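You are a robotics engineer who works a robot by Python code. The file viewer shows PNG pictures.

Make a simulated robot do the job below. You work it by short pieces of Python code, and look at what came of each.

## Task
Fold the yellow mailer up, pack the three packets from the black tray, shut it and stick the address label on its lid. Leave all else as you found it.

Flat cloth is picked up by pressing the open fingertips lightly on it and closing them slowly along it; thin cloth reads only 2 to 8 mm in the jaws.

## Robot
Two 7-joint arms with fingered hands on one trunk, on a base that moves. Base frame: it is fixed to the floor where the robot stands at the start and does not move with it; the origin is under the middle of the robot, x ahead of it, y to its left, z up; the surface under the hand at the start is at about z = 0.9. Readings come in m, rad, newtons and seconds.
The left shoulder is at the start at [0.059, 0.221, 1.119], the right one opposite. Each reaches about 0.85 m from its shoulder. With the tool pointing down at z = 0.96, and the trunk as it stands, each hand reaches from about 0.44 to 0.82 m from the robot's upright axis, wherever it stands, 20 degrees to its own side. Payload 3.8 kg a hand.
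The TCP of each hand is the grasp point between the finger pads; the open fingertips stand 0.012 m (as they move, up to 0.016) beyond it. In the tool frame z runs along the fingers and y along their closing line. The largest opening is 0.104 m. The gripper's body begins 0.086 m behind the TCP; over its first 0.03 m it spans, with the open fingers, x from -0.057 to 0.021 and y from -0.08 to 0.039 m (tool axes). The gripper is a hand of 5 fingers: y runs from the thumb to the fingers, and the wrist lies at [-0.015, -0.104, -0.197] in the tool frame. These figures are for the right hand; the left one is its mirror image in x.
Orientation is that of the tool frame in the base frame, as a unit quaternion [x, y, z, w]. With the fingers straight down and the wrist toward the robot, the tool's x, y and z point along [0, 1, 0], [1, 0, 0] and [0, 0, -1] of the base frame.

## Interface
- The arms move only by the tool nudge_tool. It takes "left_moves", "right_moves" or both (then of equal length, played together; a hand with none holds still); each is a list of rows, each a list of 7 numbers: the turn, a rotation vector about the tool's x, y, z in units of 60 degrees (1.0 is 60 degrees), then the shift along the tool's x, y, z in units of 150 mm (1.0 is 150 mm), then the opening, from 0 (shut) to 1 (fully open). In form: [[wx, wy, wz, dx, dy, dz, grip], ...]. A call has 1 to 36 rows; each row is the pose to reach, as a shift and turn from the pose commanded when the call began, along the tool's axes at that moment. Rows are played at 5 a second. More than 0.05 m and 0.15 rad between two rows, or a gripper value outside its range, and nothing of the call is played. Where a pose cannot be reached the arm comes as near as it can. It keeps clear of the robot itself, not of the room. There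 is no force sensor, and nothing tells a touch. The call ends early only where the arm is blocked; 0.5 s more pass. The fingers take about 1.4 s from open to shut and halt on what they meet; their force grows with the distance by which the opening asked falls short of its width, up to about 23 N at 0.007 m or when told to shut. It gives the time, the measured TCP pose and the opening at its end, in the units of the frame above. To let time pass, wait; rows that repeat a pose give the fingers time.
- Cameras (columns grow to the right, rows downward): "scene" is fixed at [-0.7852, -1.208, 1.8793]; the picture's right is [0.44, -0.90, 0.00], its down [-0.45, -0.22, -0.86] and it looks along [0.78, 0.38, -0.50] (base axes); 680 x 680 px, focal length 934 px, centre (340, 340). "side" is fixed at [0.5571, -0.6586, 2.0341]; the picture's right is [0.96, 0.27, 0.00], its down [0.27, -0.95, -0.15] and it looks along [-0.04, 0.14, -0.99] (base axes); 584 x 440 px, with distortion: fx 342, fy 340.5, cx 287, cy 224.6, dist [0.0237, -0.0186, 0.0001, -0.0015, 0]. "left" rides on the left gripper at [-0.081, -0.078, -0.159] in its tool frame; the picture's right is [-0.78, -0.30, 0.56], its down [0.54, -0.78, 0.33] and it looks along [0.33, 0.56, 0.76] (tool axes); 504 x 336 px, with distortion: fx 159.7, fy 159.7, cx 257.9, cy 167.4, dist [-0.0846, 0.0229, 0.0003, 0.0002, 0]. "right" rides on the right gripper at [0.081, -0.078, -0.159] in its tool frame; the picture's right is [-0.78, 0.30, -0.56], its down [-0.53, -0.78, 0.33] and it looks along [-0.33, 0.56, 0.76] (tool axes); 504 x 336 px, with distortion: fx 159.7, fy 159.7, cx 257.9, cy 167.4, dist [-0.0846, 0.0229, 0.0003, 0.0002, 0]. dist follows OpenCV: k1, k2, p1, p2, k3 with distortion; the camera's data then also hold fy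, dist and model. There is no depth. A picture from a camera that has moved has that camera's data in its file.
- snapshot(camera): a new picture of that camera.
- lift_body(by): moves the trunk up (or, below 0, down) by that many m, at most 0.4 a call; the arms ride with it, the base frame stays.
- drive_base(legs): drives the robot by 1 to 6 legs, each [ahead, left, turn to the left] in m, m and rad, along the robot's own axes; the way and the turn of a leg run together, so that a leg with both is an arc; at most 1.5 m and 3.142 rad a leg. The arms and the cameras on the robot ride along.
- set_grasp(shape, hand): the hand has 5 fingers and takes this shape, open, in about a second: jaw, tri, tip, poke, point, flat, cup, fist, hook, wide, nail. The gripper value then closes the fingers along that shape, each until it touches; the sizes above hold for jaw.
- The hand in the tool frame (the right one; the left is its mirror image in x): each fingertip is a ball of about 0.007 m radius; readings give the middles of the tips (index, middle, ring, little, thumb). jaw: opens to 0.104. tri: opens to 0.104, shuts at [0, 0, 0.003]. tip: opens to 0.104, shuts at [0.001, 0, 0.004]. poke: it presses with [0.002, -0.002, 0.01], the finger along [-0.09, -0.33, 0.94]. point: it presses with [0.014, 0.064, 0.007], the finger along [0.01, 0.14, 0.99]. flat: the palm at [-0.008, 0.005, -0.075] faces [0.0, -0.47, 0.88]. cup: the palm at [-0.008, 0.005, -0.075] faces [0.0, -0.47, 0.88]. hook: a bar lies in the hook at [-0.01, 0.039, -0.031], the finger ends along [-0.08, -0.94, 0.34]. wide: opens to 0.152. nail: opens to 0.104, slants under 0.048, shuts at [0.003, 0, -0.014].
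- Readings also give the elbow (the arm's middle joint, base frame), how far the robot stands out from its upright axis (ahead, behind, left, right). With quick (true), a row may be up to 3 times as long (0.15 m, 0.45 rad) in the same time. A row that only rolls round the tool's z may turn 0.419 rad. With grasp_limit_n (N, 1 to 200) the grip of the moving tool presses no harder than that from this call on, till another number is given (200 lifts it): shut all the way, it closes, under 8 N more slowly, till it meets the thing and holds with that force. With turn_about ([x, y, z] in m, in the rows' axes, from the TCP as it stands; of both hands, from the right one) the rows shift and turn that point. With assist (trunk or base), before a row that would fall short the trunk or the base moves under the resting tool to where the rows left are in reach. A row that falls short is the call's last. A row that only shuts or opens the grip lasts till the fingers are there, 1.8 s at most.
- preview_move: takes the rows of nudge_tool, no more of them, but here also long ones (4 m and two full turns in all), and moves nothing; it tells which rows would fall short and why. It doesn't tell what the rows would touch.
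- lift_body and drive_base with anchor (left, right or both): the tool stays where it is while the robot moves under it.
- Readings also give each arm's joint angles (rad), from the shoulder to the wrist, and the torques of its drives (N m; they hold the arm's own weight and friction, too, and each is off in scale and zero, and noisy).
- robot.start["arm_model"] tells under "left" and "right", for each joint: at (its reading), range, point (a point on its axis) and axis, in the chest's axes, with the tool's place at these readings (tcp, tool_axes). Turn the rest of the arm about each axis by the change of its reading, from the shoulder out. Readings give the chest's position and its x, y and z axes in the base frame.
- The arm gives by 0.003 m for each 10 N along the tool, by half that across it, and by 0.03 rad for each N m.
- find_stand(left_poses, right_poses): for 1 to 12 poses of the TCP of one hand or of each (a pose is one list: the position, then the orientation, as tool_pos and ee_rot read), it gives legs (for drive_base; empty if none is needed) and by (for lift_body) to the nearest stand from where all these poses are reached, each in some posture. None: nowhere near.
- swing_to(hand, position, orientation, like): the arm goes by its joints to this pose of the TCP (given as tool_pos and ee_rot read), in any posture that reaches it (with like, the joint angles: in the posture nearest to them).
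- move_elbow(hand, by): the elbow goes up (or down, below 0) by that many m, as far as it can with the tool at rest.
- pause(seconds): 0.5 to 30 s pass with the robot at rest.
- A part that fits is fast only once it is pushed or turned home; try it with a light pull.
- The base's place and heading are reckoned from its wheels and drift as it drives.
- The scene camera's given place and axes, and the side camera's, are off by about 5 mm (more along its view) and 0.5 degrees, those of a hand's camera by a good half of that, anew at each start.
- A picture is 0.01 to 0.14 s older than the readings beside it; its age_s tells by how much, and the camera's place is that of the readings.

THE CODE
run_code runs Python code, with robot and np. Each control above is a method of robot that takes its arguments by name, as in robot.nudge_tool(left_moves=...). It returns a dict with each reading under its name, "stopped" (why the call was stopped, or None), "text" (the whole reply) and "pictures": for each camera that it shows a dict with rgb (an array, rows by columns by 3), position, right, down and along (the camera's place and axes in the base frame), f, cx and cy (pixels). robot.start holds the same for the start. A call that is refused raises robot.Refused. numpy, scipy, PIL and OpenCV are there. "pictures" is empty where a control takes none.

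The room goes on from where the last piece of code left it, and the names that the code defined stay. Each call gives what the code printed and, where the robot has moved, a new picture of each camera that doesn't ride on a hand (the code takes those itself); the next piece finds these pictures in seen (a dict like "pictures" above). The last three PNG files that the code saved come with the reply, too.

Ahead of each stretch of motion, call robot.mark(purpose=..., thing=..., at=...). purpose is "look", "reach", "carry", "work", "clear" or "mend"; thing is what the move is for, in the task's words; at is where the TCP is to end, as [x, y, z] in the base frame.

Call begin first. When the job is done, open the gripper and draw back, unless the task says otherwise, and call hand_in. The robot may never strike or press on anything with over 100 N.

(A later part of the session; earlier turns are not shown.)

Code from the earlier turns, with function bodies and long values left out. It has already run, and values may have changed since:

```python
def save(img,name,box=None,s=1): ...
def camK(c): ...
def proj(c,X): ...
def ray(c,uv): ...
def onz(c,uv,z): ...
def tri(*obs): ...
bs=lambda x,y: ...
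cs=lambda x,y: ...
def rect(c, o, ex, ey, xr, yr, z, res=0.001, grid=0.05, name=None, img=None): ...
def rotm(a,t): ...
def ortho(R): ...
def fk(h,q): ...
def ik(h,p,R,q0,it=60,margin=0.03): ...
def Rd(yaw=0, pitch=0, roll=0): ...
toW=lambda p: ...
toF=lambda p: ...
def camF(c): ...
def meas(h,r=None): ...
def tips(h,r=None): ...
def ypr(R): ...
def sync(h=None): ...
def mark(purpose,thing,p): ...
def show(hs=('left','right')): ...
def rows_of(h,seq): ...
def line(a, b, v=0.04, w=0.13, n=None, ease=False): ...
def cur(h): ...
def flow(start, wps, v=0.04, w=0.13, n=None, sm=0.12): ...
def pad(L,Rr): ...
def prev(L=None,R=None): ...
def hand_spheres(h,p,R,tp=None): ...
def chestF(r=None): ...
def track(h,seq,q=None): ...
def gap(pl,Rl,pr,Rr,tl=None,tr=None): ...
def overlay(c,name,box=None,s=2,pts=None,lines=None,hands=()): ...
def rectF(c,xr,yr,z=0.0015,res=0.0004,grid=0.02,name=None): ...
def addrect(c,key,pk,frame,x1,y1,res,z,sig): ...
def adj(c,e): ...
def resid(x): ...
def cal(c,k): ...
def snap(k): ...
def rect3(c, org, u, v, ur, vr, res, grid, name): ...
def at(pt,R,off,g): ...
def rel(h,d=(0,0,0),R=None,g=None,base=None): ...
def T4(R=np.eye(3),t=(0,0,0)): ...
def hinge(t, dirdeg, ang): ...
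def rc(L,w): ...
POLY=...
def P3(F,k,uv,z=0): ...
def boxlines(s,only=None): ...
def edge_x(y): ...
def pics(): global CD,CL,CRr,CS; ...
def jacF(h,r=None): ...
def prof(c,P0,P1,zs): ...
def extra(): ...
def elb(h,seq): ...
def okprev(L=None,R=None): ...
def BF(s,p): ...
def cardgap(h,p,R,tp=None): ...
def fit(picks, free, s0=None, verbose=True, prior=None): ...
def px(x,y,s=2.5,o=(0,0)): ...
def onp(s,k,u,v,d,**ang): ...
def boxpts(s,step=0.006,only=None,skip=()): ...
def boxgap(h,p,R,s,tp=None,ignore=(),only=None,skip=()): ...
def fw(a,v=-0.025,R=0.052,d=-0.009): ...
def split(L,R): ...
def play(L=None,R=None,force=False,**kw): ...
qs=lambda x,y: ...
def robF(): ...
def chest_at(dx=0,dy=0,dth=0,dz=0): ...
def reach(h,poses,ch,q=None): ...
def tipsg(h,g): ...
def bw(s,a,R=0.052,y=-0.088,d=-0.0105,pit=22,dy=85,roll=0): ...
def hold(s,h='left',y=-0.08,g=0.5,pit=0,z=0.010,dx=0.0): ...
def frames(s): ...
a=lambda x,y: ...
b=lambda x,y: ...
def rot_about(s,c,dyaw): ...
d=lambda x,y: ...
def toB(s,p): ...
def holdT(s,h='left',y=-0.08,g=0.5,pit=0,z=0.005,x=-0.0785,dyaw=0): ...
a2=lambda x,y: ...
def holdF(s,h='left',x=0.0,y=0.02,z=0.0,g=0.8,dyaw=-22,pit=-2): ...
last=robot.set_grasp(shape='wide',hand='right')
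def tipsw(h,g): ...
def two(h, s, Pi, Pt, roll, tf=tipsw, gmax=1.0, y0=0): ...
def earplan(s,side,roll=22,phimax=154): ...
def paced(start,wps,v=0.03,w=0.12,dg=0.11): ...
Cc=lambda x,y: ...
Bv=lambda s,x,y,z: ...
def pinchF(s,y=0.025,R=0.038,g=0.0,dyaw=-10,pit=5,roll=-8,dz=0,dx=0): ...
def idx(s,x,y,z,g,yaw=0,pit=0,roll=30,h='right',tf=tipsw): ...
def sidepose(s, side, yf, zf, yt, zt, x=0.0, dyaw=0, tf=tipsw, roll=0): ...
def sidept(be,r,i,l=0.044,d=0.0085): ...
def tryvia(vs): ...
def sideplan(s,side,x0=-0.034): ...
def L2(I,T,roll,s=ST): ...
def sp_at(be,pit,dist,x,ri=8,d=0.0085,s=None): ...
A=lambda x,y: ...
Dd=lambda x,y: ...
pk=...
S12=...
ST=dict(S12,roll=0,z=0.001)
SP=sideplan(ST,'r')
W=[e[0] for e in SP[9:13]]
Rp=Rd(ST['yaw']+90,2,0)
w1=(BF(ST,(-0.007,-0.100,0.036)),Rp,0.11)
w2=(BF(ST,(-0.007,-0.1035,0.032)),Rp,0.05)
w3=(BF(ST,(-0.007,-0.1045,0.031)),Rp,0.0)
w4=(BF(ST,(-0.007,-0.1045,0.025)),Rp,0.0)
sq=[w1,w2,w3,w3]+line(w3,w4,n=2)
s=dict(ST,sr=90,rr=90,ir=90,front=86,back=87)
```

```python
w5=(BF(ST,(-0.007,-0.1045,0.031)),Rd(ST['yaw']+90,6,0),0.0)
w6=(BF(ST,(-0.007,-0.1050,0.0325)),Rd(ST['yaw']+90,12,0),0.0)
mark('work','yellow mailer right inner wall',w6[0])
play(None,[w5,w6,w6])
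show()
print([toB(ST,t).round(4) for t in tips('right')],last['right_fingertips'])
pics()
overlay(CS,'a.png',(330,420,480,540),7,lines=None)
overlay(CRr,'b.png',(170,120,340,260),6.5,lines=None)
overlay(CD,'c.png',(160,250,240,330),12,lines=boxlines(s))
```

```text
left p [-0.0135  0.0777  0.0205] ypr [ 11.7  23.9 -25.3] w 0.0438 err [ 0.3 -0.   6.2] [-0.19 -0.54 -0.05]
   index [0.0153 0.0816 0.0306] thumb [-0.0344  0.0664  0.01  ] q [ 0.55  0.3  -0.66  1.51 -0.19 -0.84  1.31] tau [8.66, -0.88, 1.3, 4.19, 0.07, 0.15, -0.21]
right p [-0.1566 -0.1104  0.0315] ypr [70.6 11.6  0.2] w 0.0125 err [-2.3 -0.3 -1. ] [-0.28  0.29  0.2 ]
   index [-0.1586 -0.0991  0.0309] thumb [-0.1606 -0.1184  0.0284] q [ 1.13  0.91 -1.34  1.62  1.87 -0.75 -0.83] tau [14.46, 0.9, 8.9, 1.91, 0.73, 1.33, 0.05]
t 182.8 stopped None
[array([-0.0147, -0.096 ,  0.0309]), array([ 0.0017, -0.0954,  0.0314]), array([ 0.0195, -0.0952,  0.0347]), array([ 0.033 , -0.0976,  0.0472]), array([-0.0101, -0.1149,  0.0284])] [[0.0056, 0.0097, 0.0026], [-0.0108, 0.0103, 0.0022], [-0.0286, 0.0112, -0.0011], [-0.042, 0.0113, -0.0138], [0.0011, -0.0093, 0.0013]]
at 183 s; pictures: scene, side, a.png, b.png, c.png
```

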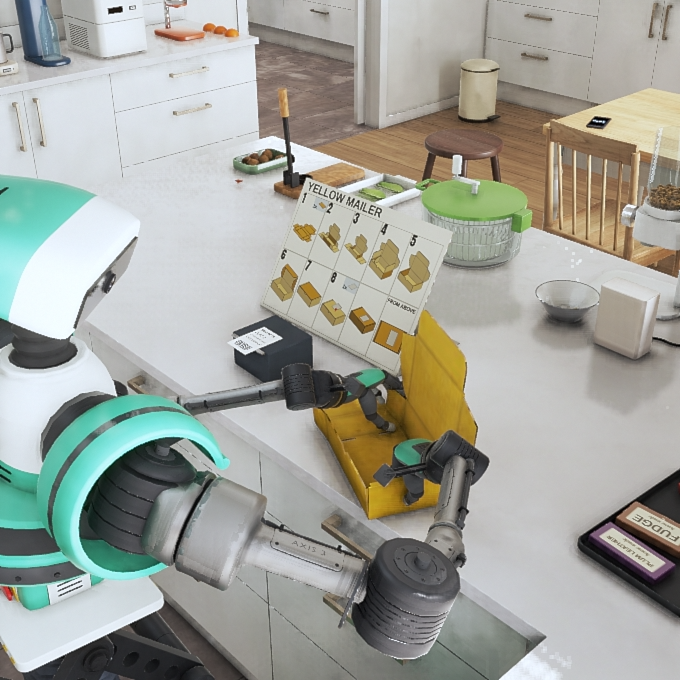

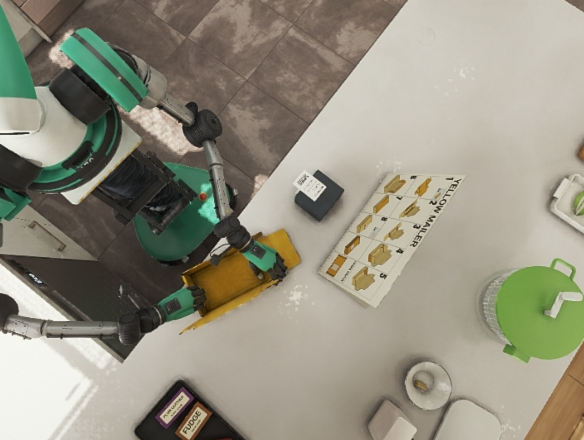

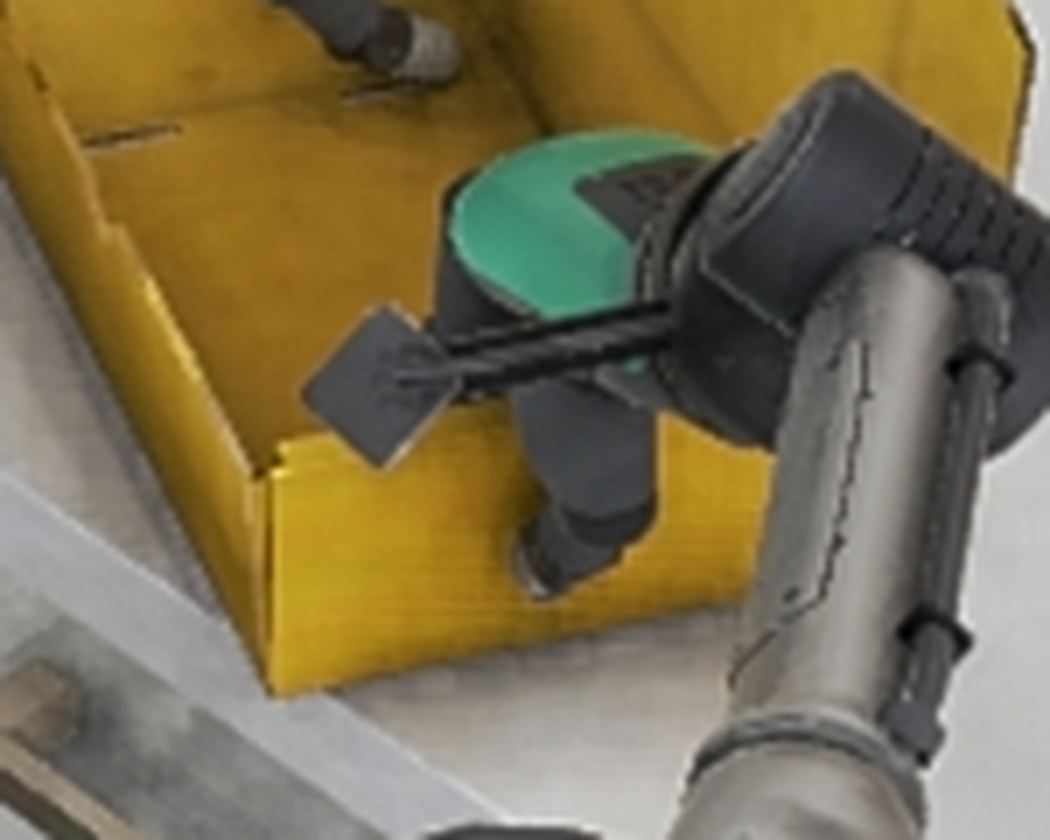

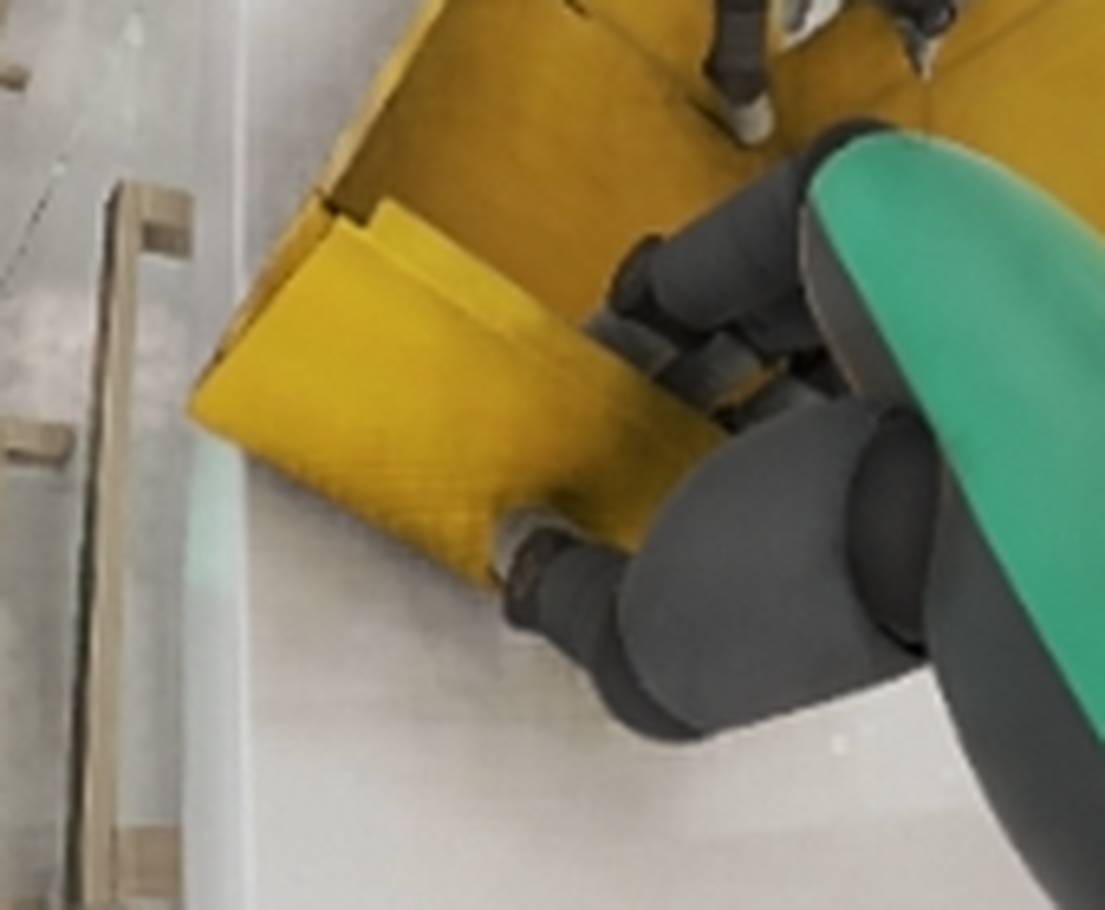

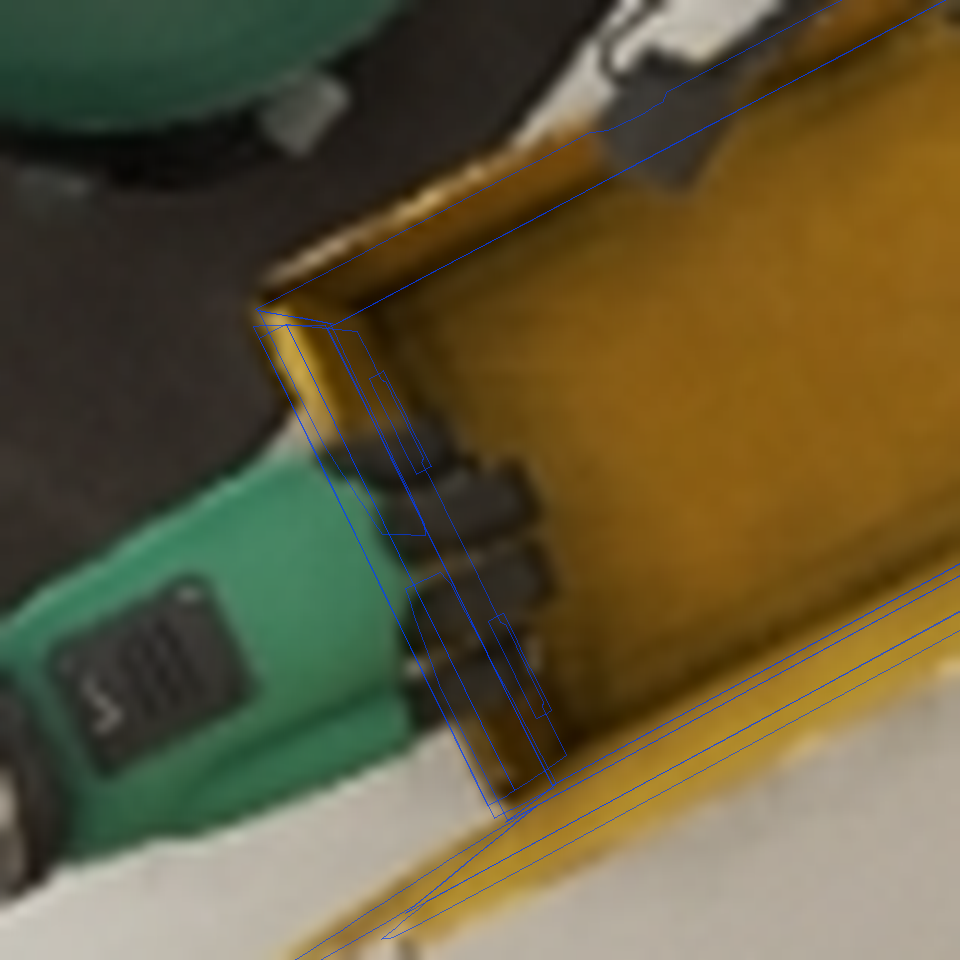

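```python
import inspect
pics()
show(['left','right']) if True else None
print(ST)
save(CS['rgb'],'a.png',(300,380,520,560),4)
save(CRr['rgb'],'b.png',None,2)
save(CD['rgb'],'c.png',None,2)
```

```text
left p [-0.0135  0.0777  0.0205] ypr [ 11.7  23.9 -25.3] w 0.0438 err [ 0.3 -0.   6.2] [-0.19 -0.54 -0.05]
   index [0.0153 0.0816 0.0306] thumb [-0.0344  0.0664  0.01  ] q [ 0.55  0.3  -0.66  1.51 -0.19 -0.84  1.31] tau [8.66, -0.88, 1.3, 4.19, 0.07, 0.15, -0.21]
right p [-0.1566 -0.1104  0.0315] ypr [70.6 11.6  0.2] w 0.0125 err [-2.3 -0.3 -1. ] [-0.28  0.29  0.2 ]
   index [-0.1586 -0.0991  0.0309] thumb [-0.1606 -0.1184  0.0284] q [ 1.13  0.91 -1.34  1.62  1.87 -0.75 -0.83] tau [14.46, 0.9, 8.9, 1.91, 0.73, 1.33, 0.05]
t 182.8 stopped None
{'x': np.float64(-0.11254927858140475), 'y': np.float64(-0.013593713599985822), 'yaw': np.float64(-19.590460602524654), 'z': 0.001, 'tilt': 0, 'front': np.float64(80.575090990833), 'back': np.float64(85.56215588093829), 'lid': np.float64(-0.5328727342631693), 'tuck': 0, 'dl': np.float64(-0.4344067075988027), 'dr': np.float64(-2.2524003704092364), 'efl': np.float64(-8.4302801632227), 'efr': np.float64(89.98340830629144), 'ebl': 15, 'ebr': 89, 'sl': 0, 'sr': np.float64(88.57314695668683), 'rl': 0, 'rr': 15, 'il': 0, 'ir': np.float64(18.825718147506333), 'roll': 0}
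at 183 s; pictures: a.png, b.png, c.png
```

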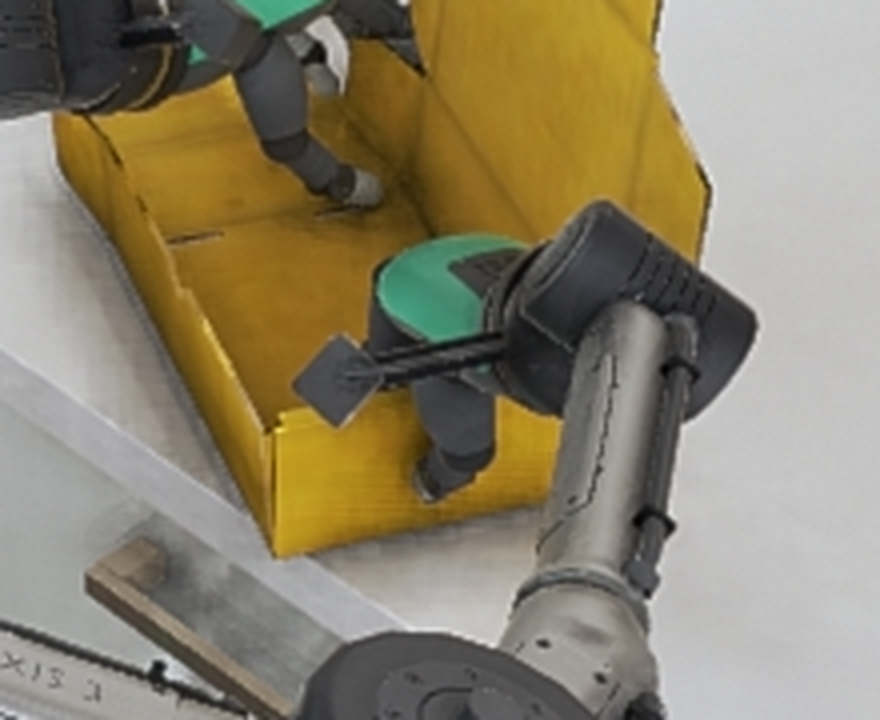

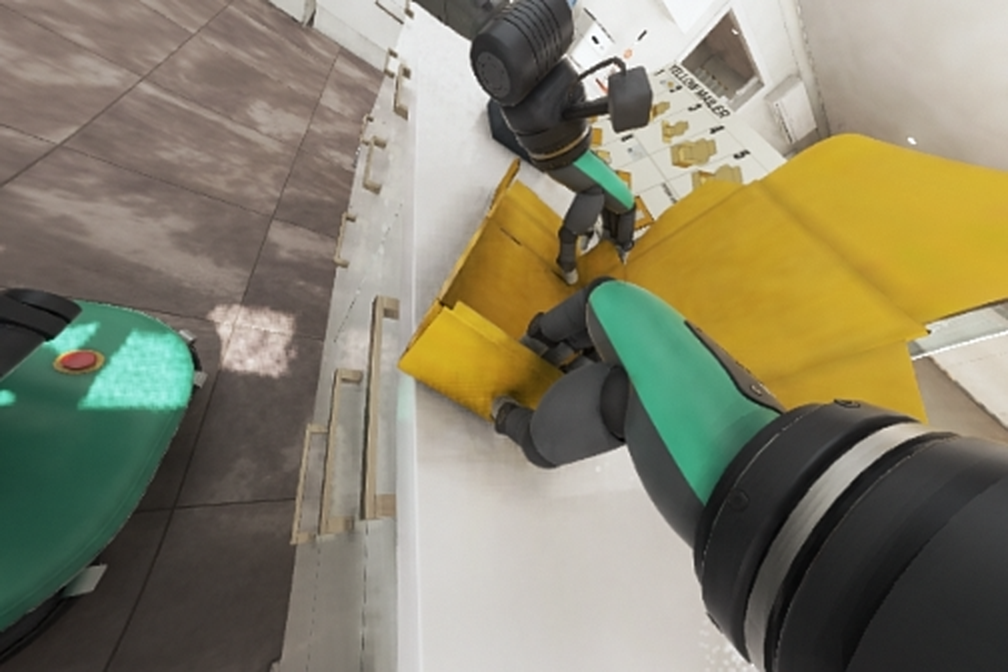

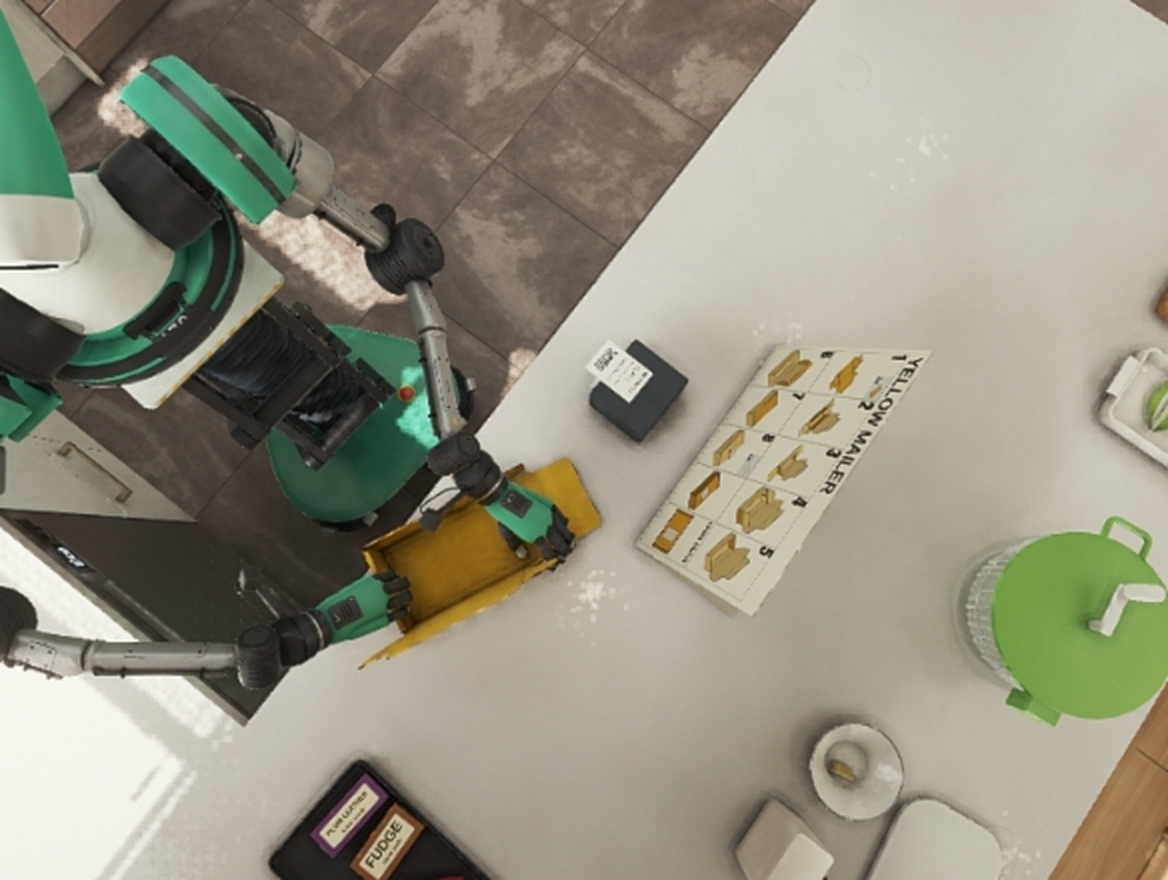

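```python
print(cur('right')[0],ypr(cur('right')[1]),toB(ST,cur('right')[0]))
save(CS['rgb'],'before.png',(345,455,425,535),10)
w1=(BF(ST,(-0.007,-0.1055,0.028)),Rd(ST['yaw']+90,2,0),0.0)
w2=(BF(ST,(-0.007,-0.1045,0.0255)),Rd(ST['yaw']+90,-6,0),0.0)
seq=paced(cur('right'),[w1,w2],v=0.01,w=0.09)
print(len(seq))
mark('work','right inner wall: press tabs into slots',w2[0])
play(R=seq)
show(['right'])
pics()
save(CS['rgb'],'a.png',(345,455,425,535),10)
save(CRr['rgb'],'b.png',(170,120,340,260),6)
```

```text
[-0.1544 -0.1102  0.0325] [70.4095 12.      0.    ] [-0.007  -0.105   0.0325]
4
right p [-0.156  -0.1092  0.0302] ypr [70.7 -5.4 -0.3] w 0.0115 err [-1.8  0.5  4.7] [ 0.52 -0.47  0.31]
   index [-0.1574 -0.0997  0.0259] thumb [-0.1596 -0.119   0.0306] q [ 1.33  0.78 -1.5   1.58  1.63 -0.95 -0.53] tau [11.37, -0.01, 4.64, -0.34, -0.34, 0.79, -0.02]
t 183.9 stopped None
at 184 s; pictures: scene, side, before.png, a.png, b.png
```

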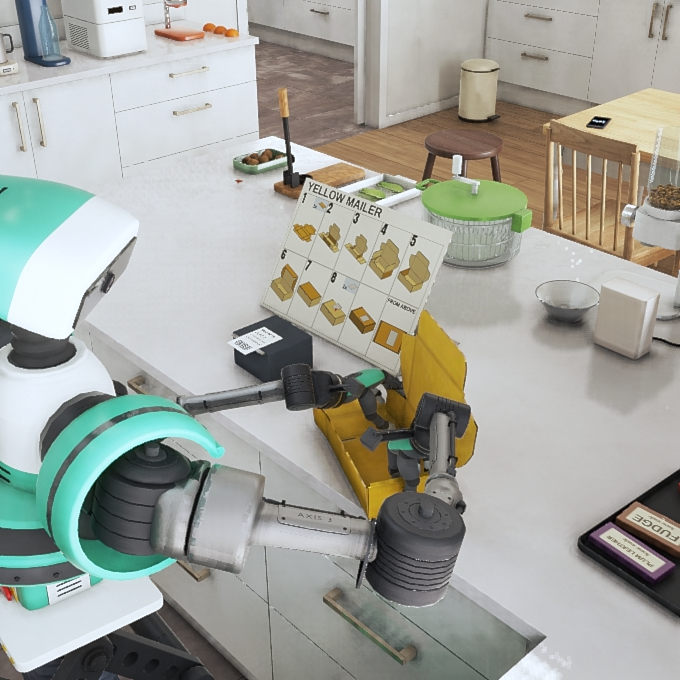

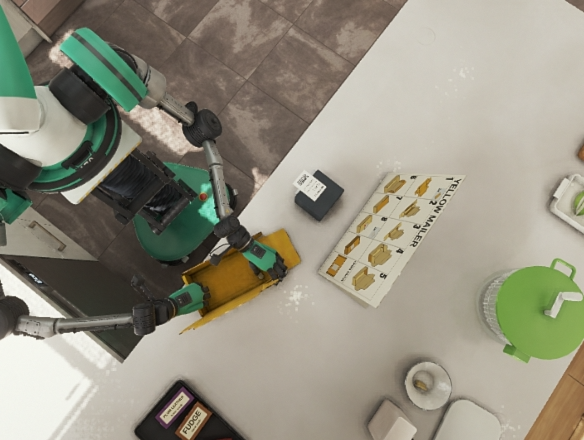

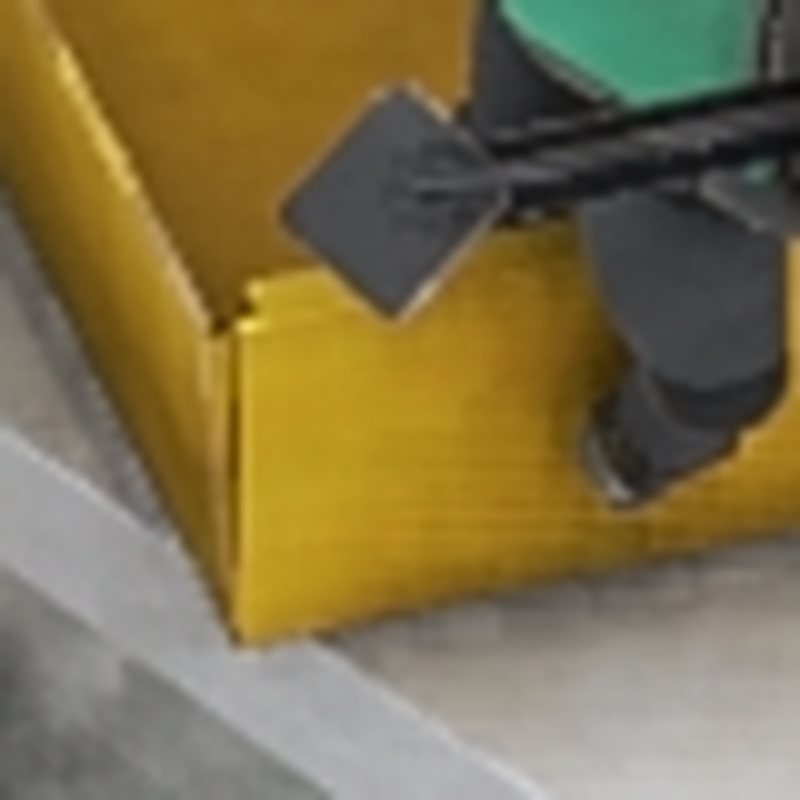

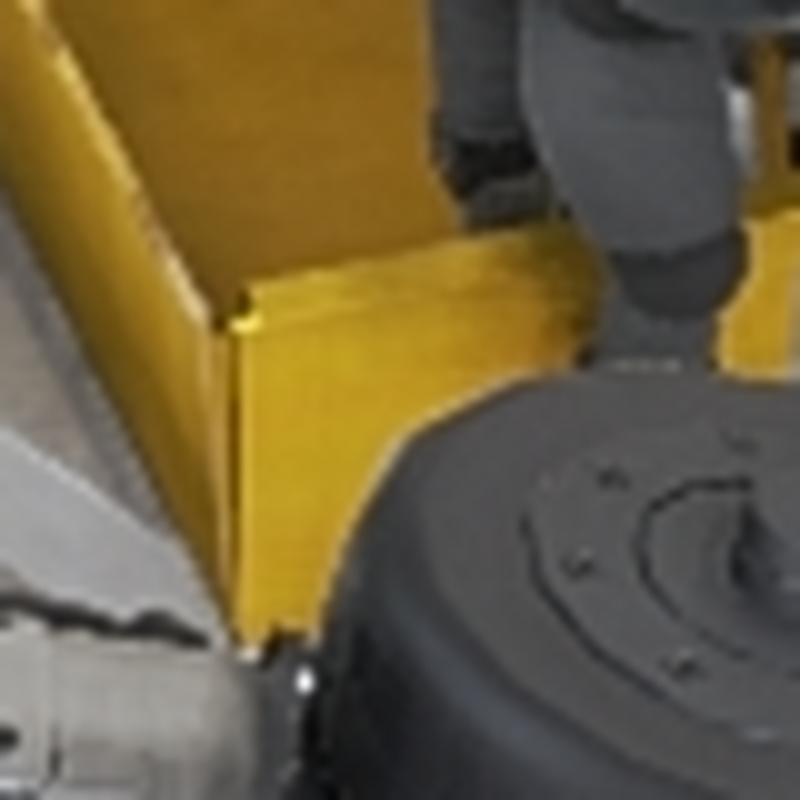

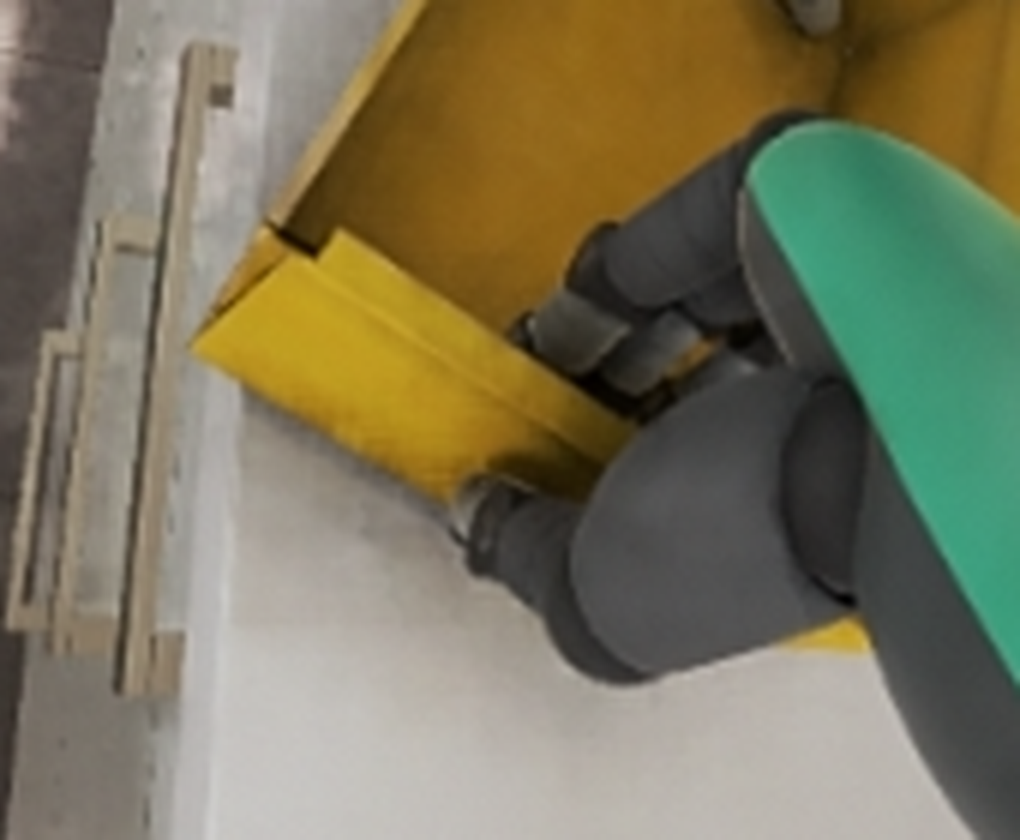

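```python
print({k:np.round(POLY[k],4).tolist() for k in POLY})
S1=dict(ST,sr=90,rr=90,ir=90,front=84,back=87,efr=90,ebr=90)
overlay(CS,'a.png',(345,455,425,535),10,lines=boxlines(S1))
overlay(CRr,'b.png',(190,130,310,230),9,lines=boxlines(S1))
overlay(CL,'c.png',None,2,lines=boxlines(S1))
```

```text
{'base': [[-0.0685, -0.108], [0.0685, -0.108], [0.0685, 0.108], [-0.0685, 0.108]], 'front': [[0.0, -0.1057], [0.0635, -0.1057], [0.0635, -0.011], [0.056, -0.008], [0.0535, 0.0], [0.056, 0.008], [0.0635, 0.011], [0.0635, 0.1057], [0.0, 0.1057]], 'back': [[0.0, -0.1057], [0.064, -0.1057], [0.064, 0.1057], [0.0, 0.1057]], 'efl': [[0.0, 0.004], [0.06, 0.004], [0.0638, 0.0075], [0.0638, 0.045], [0.038, 0.0595], [0.0, 0.0615]], 'efr': [[0.0, -0.004], [0.06, -0.004], [0.0638, -0.0075], [0.0638, -0.045], [0.038, -0.0595], [0.0, -0.0615]], 'ebl': [[0.0, -0.004], [0.06, -0.004], [0.0638, -0.0075], [0.0638, -0.045], [0.038, -0.0595], [0.0, -0.0615]], 'ebr': [[0.0, 0.004], [0.06, 0.004], [0.0638, 0.0075], [0.0638, 0.045], [0.038, 0.0595], [0.0, 0.0615]], 'lid': [[0.0, -0.097], [0.134, -0.097], [0.134, 0.097], [0.0, 0.097]], 'tuck': [[0.0, -0.092], [0.039, -0.092], [0.052, -0.086], [0.057, -0.074], [0.057, 0.074], [0.052, 0.086], [0.039, 0.092], [0.0, 0.092]], 'dl': [[0.0, -0.001], [0.016, -0.006], [0.035, -0.029], [0.054, -0.06], [0.054, -0.108], [0.0, -0.126]], 'dr': [[0.0, 0.001], [0.016, 0.006], [0.035, 0.029], [0.054, 0.06], [0.054, 0.108], [0.0, 0.126]], 'sl': [[0.0, -0.0695], [0.0632, -0.0695], [0.0632, 0.0695], [0.0, 0.0695]], 'sr': [[0.0, -0.0695], [0.0632, -0.0695], [0.0632, 0.0695], [0.0, 0.0695]], 'rl': [[0.0, -0.066], [0.0075, -0.066], [0.0075, 0.066], [0.0, 0.066]], 'rr': [[0.0, -0.066], [0.0075, -0.066], [0.0075, 0.066], [0.0, 0.066]], 'il': [[0.0, -0.066], [0.0603, -0.0635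], [0.0603, -0.049], [0.0635, -0.048], [0.0635, -0.025], [0.0603, -0.024], [0.0603, 0.024], [0.0635, 0.025], [0.0635, 0.048], [0.0603, 0.049], [0.0603, 0.0635], [0.0, 0.066]], 'ir': [[0.0, -0.066], [0.0603, -0.0635], [0.0603, -0.049], [0.0635, -0.048], [0.0635, -0.025], [0.0603, -0.024], [0.0603, 0.024], [0.0635, 0.025], [0.0635, 0.048], [0.0603, 0.049], [0.0603, 0.0635], [0.0, 0.066]]}
at 184 s; pictures: a.png, b.png, c.png
```

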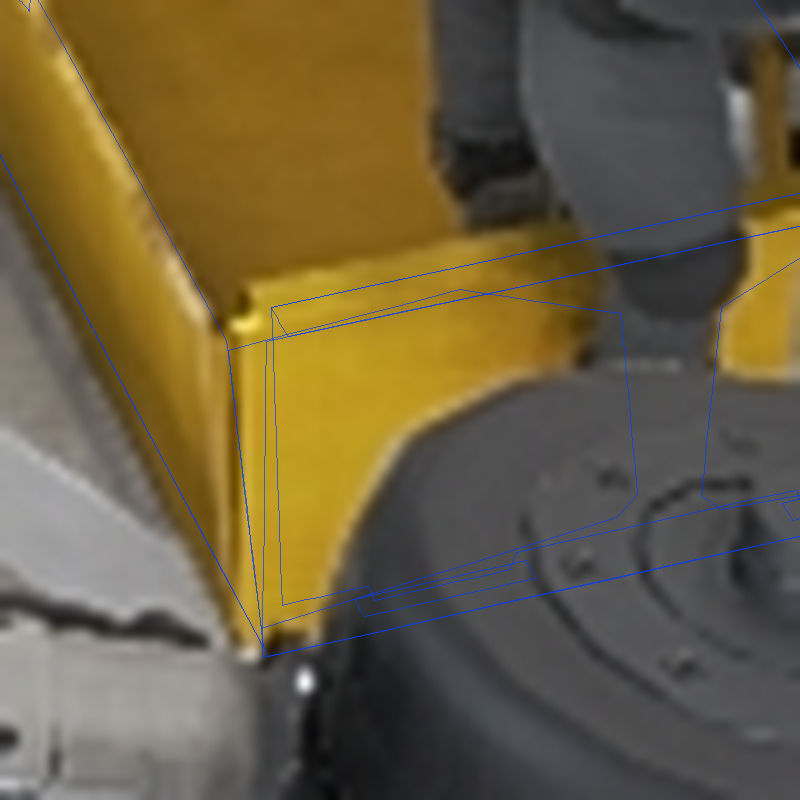

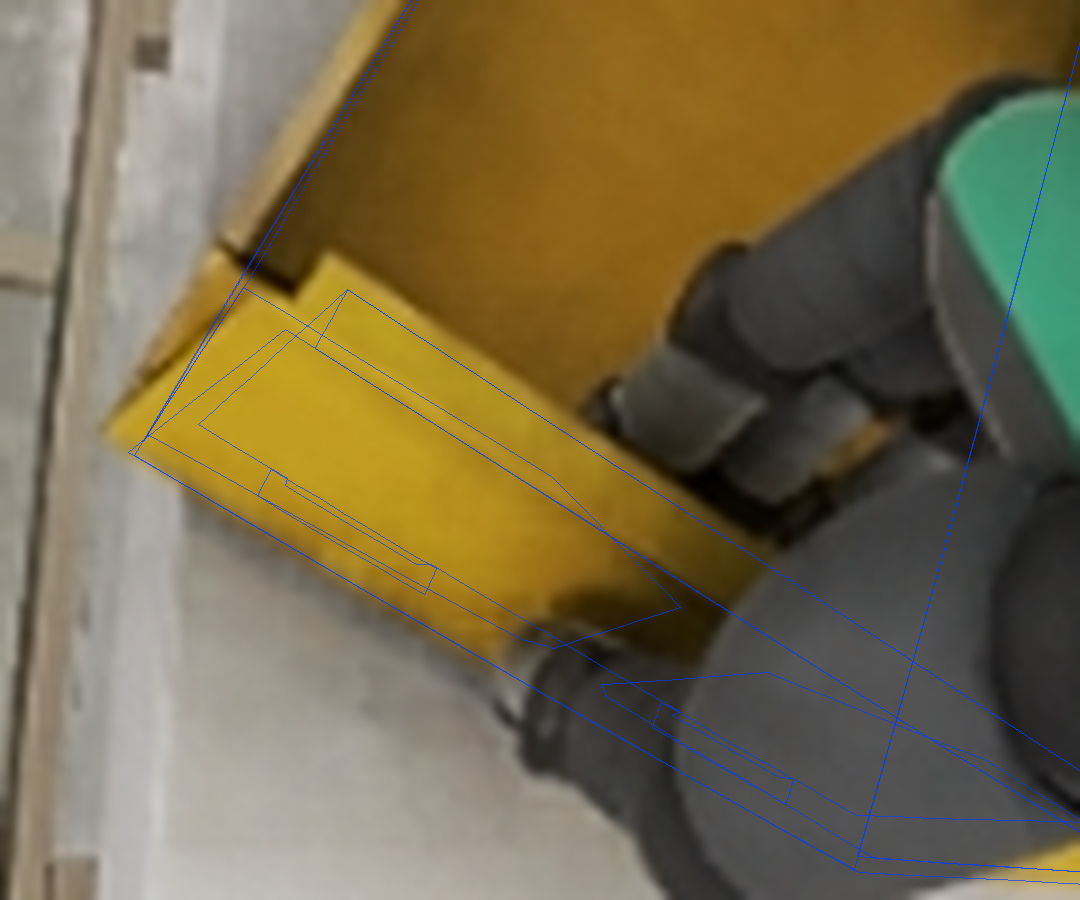

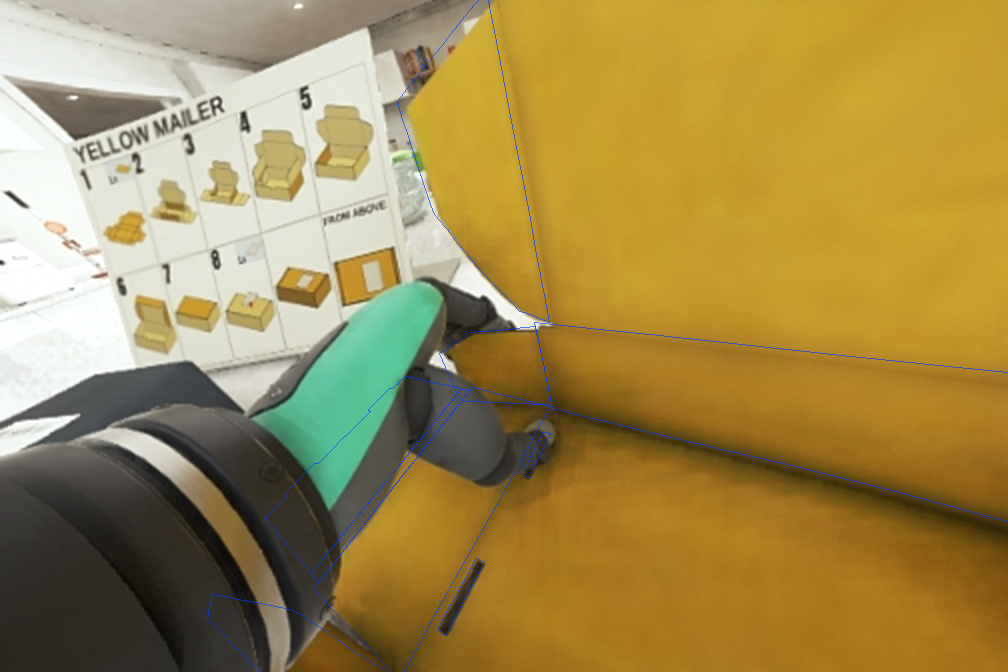

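```python
c=cur('right')
seq=[(c[0],c[1],0.22)]
mark('clear','right side wall: let go',c[0])
play(R=seq)
show(['right','left'])
pics()
save(CS['rgb'],'a.png',(345,455,425,535),10)
save(CRr['rgb'],'b.png',(170,120,340,260),6)
```

```text
right p [-0.1552 -0.1075  0.0239] ypr [70.8 -6.  -0.2] w 0.0343 err [-1.   2.2 -1.6] [-0.08 -0.15  0.37]
   index [-0.1536 -0.0842  0.0167] thumb [-0.164  -0.1309  0.0238] q [ 1.33  0.77 -1.5   1.57  1.63 -0.95 -0.53] tau [15.33, 1.02, 8.1, 0.72, 0.27, 0.62, 0.04]
left p [-0.0136  0.0778  0.0205] ypr [ 11.7  23.8 -25.5] w 0.0439 err [0.2 0.1 6.2] [-0.39 -0.45 -0.11]
   index [0.0153 0.0817 0.0305] thumb [-0.0346  0.0663  0.011 ] q [ 0.55  0.3  -0.66  1.51 -0.19 -0.84  1.31] tau [9.29, 0.17, 2.13, 3.85, 0.02, 0.02, -0.32]
t 185.3 stopped None
at 185 s; pictures: scene, side, a.png, b.png
```

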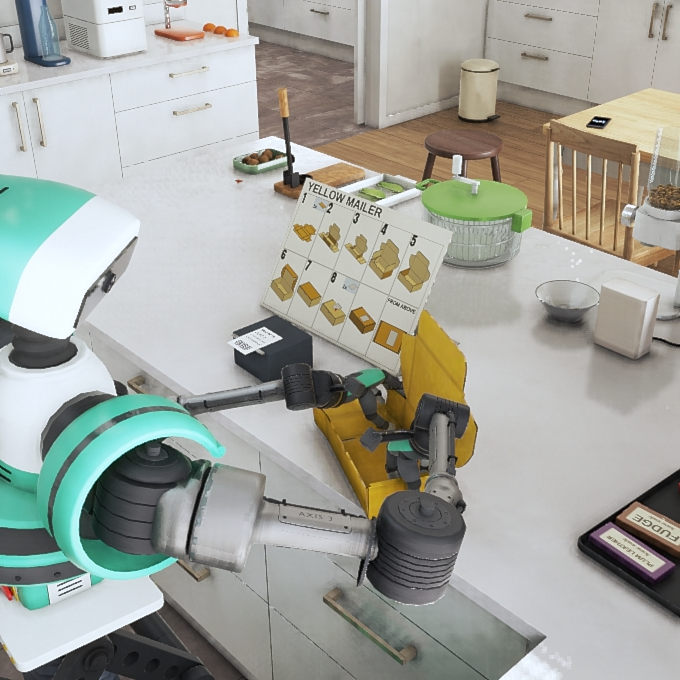

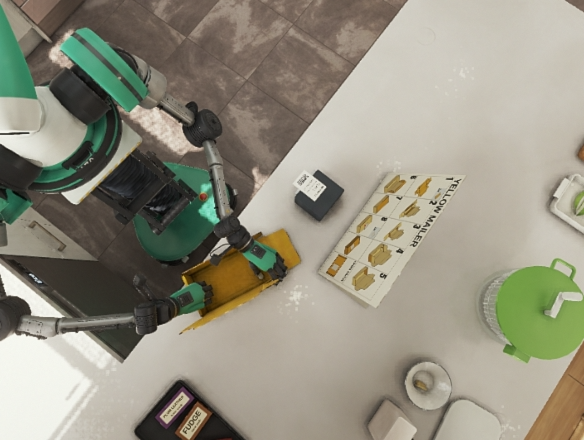

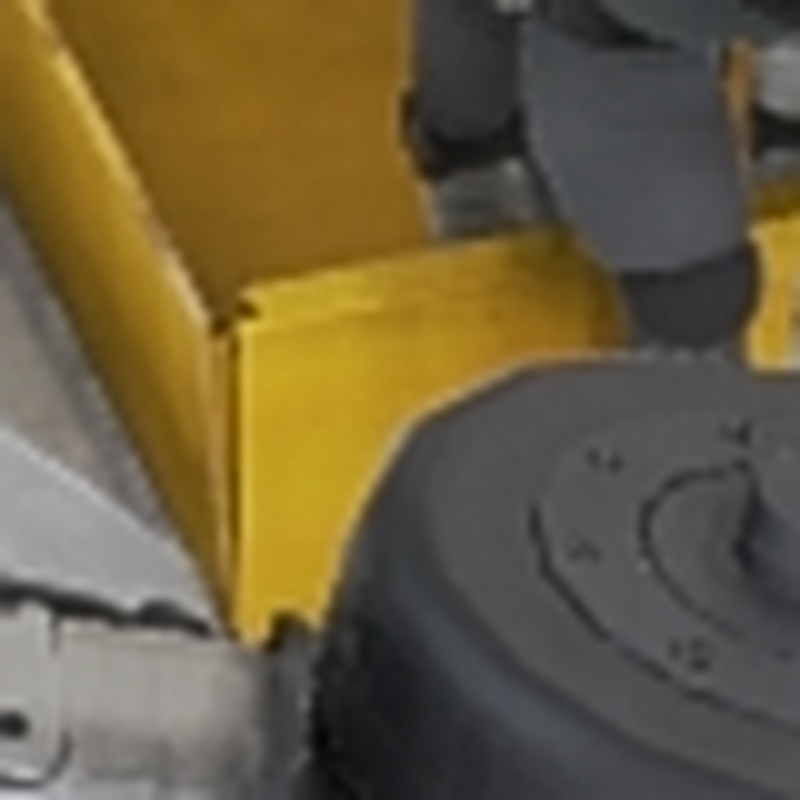

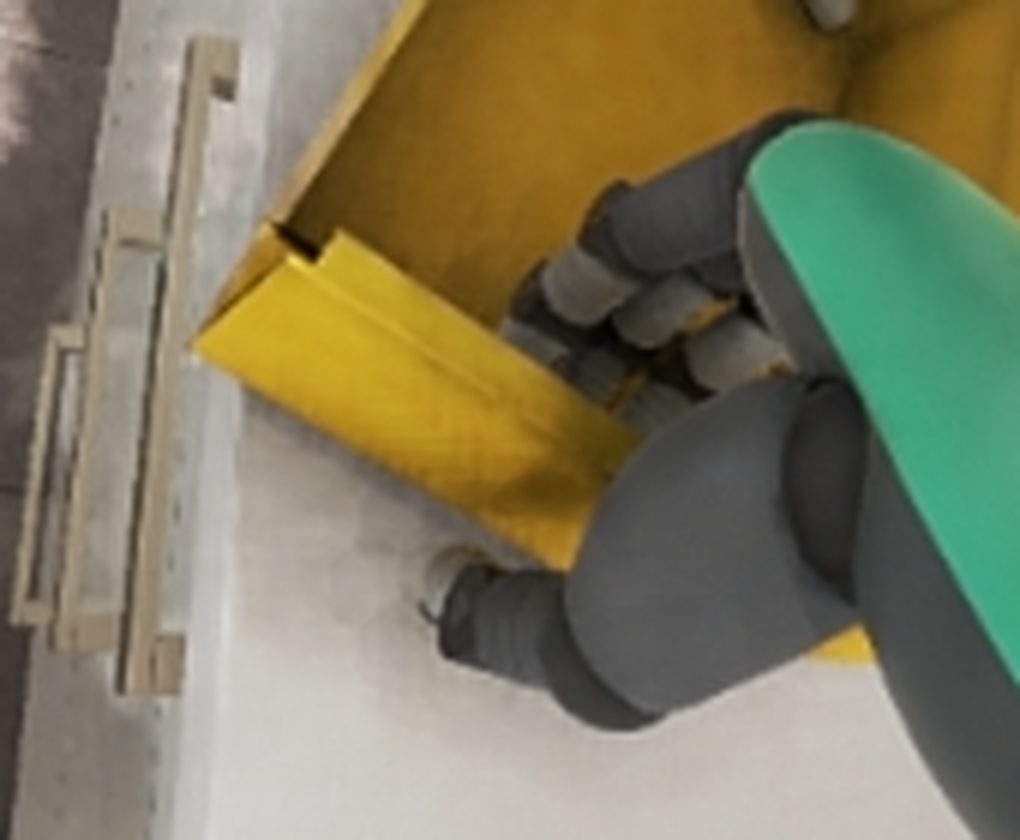

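```python
ST.update(sr=90,rr=90,ir=90,front=85,back=87,efr=90,ebr=90)
overlay(CS,'a.png',(295,300,495,530),4.5,lines=boxlines(ST))
overlay(CRr,'b.png',(180,40,400,240),5,lines=boxlines(ST))
overlay(CD,'c.png',(165,210,320,345),7,lines=boxlines(ST))
```

```text
at 185 s; pictures: a.png, b.png, c.png
```

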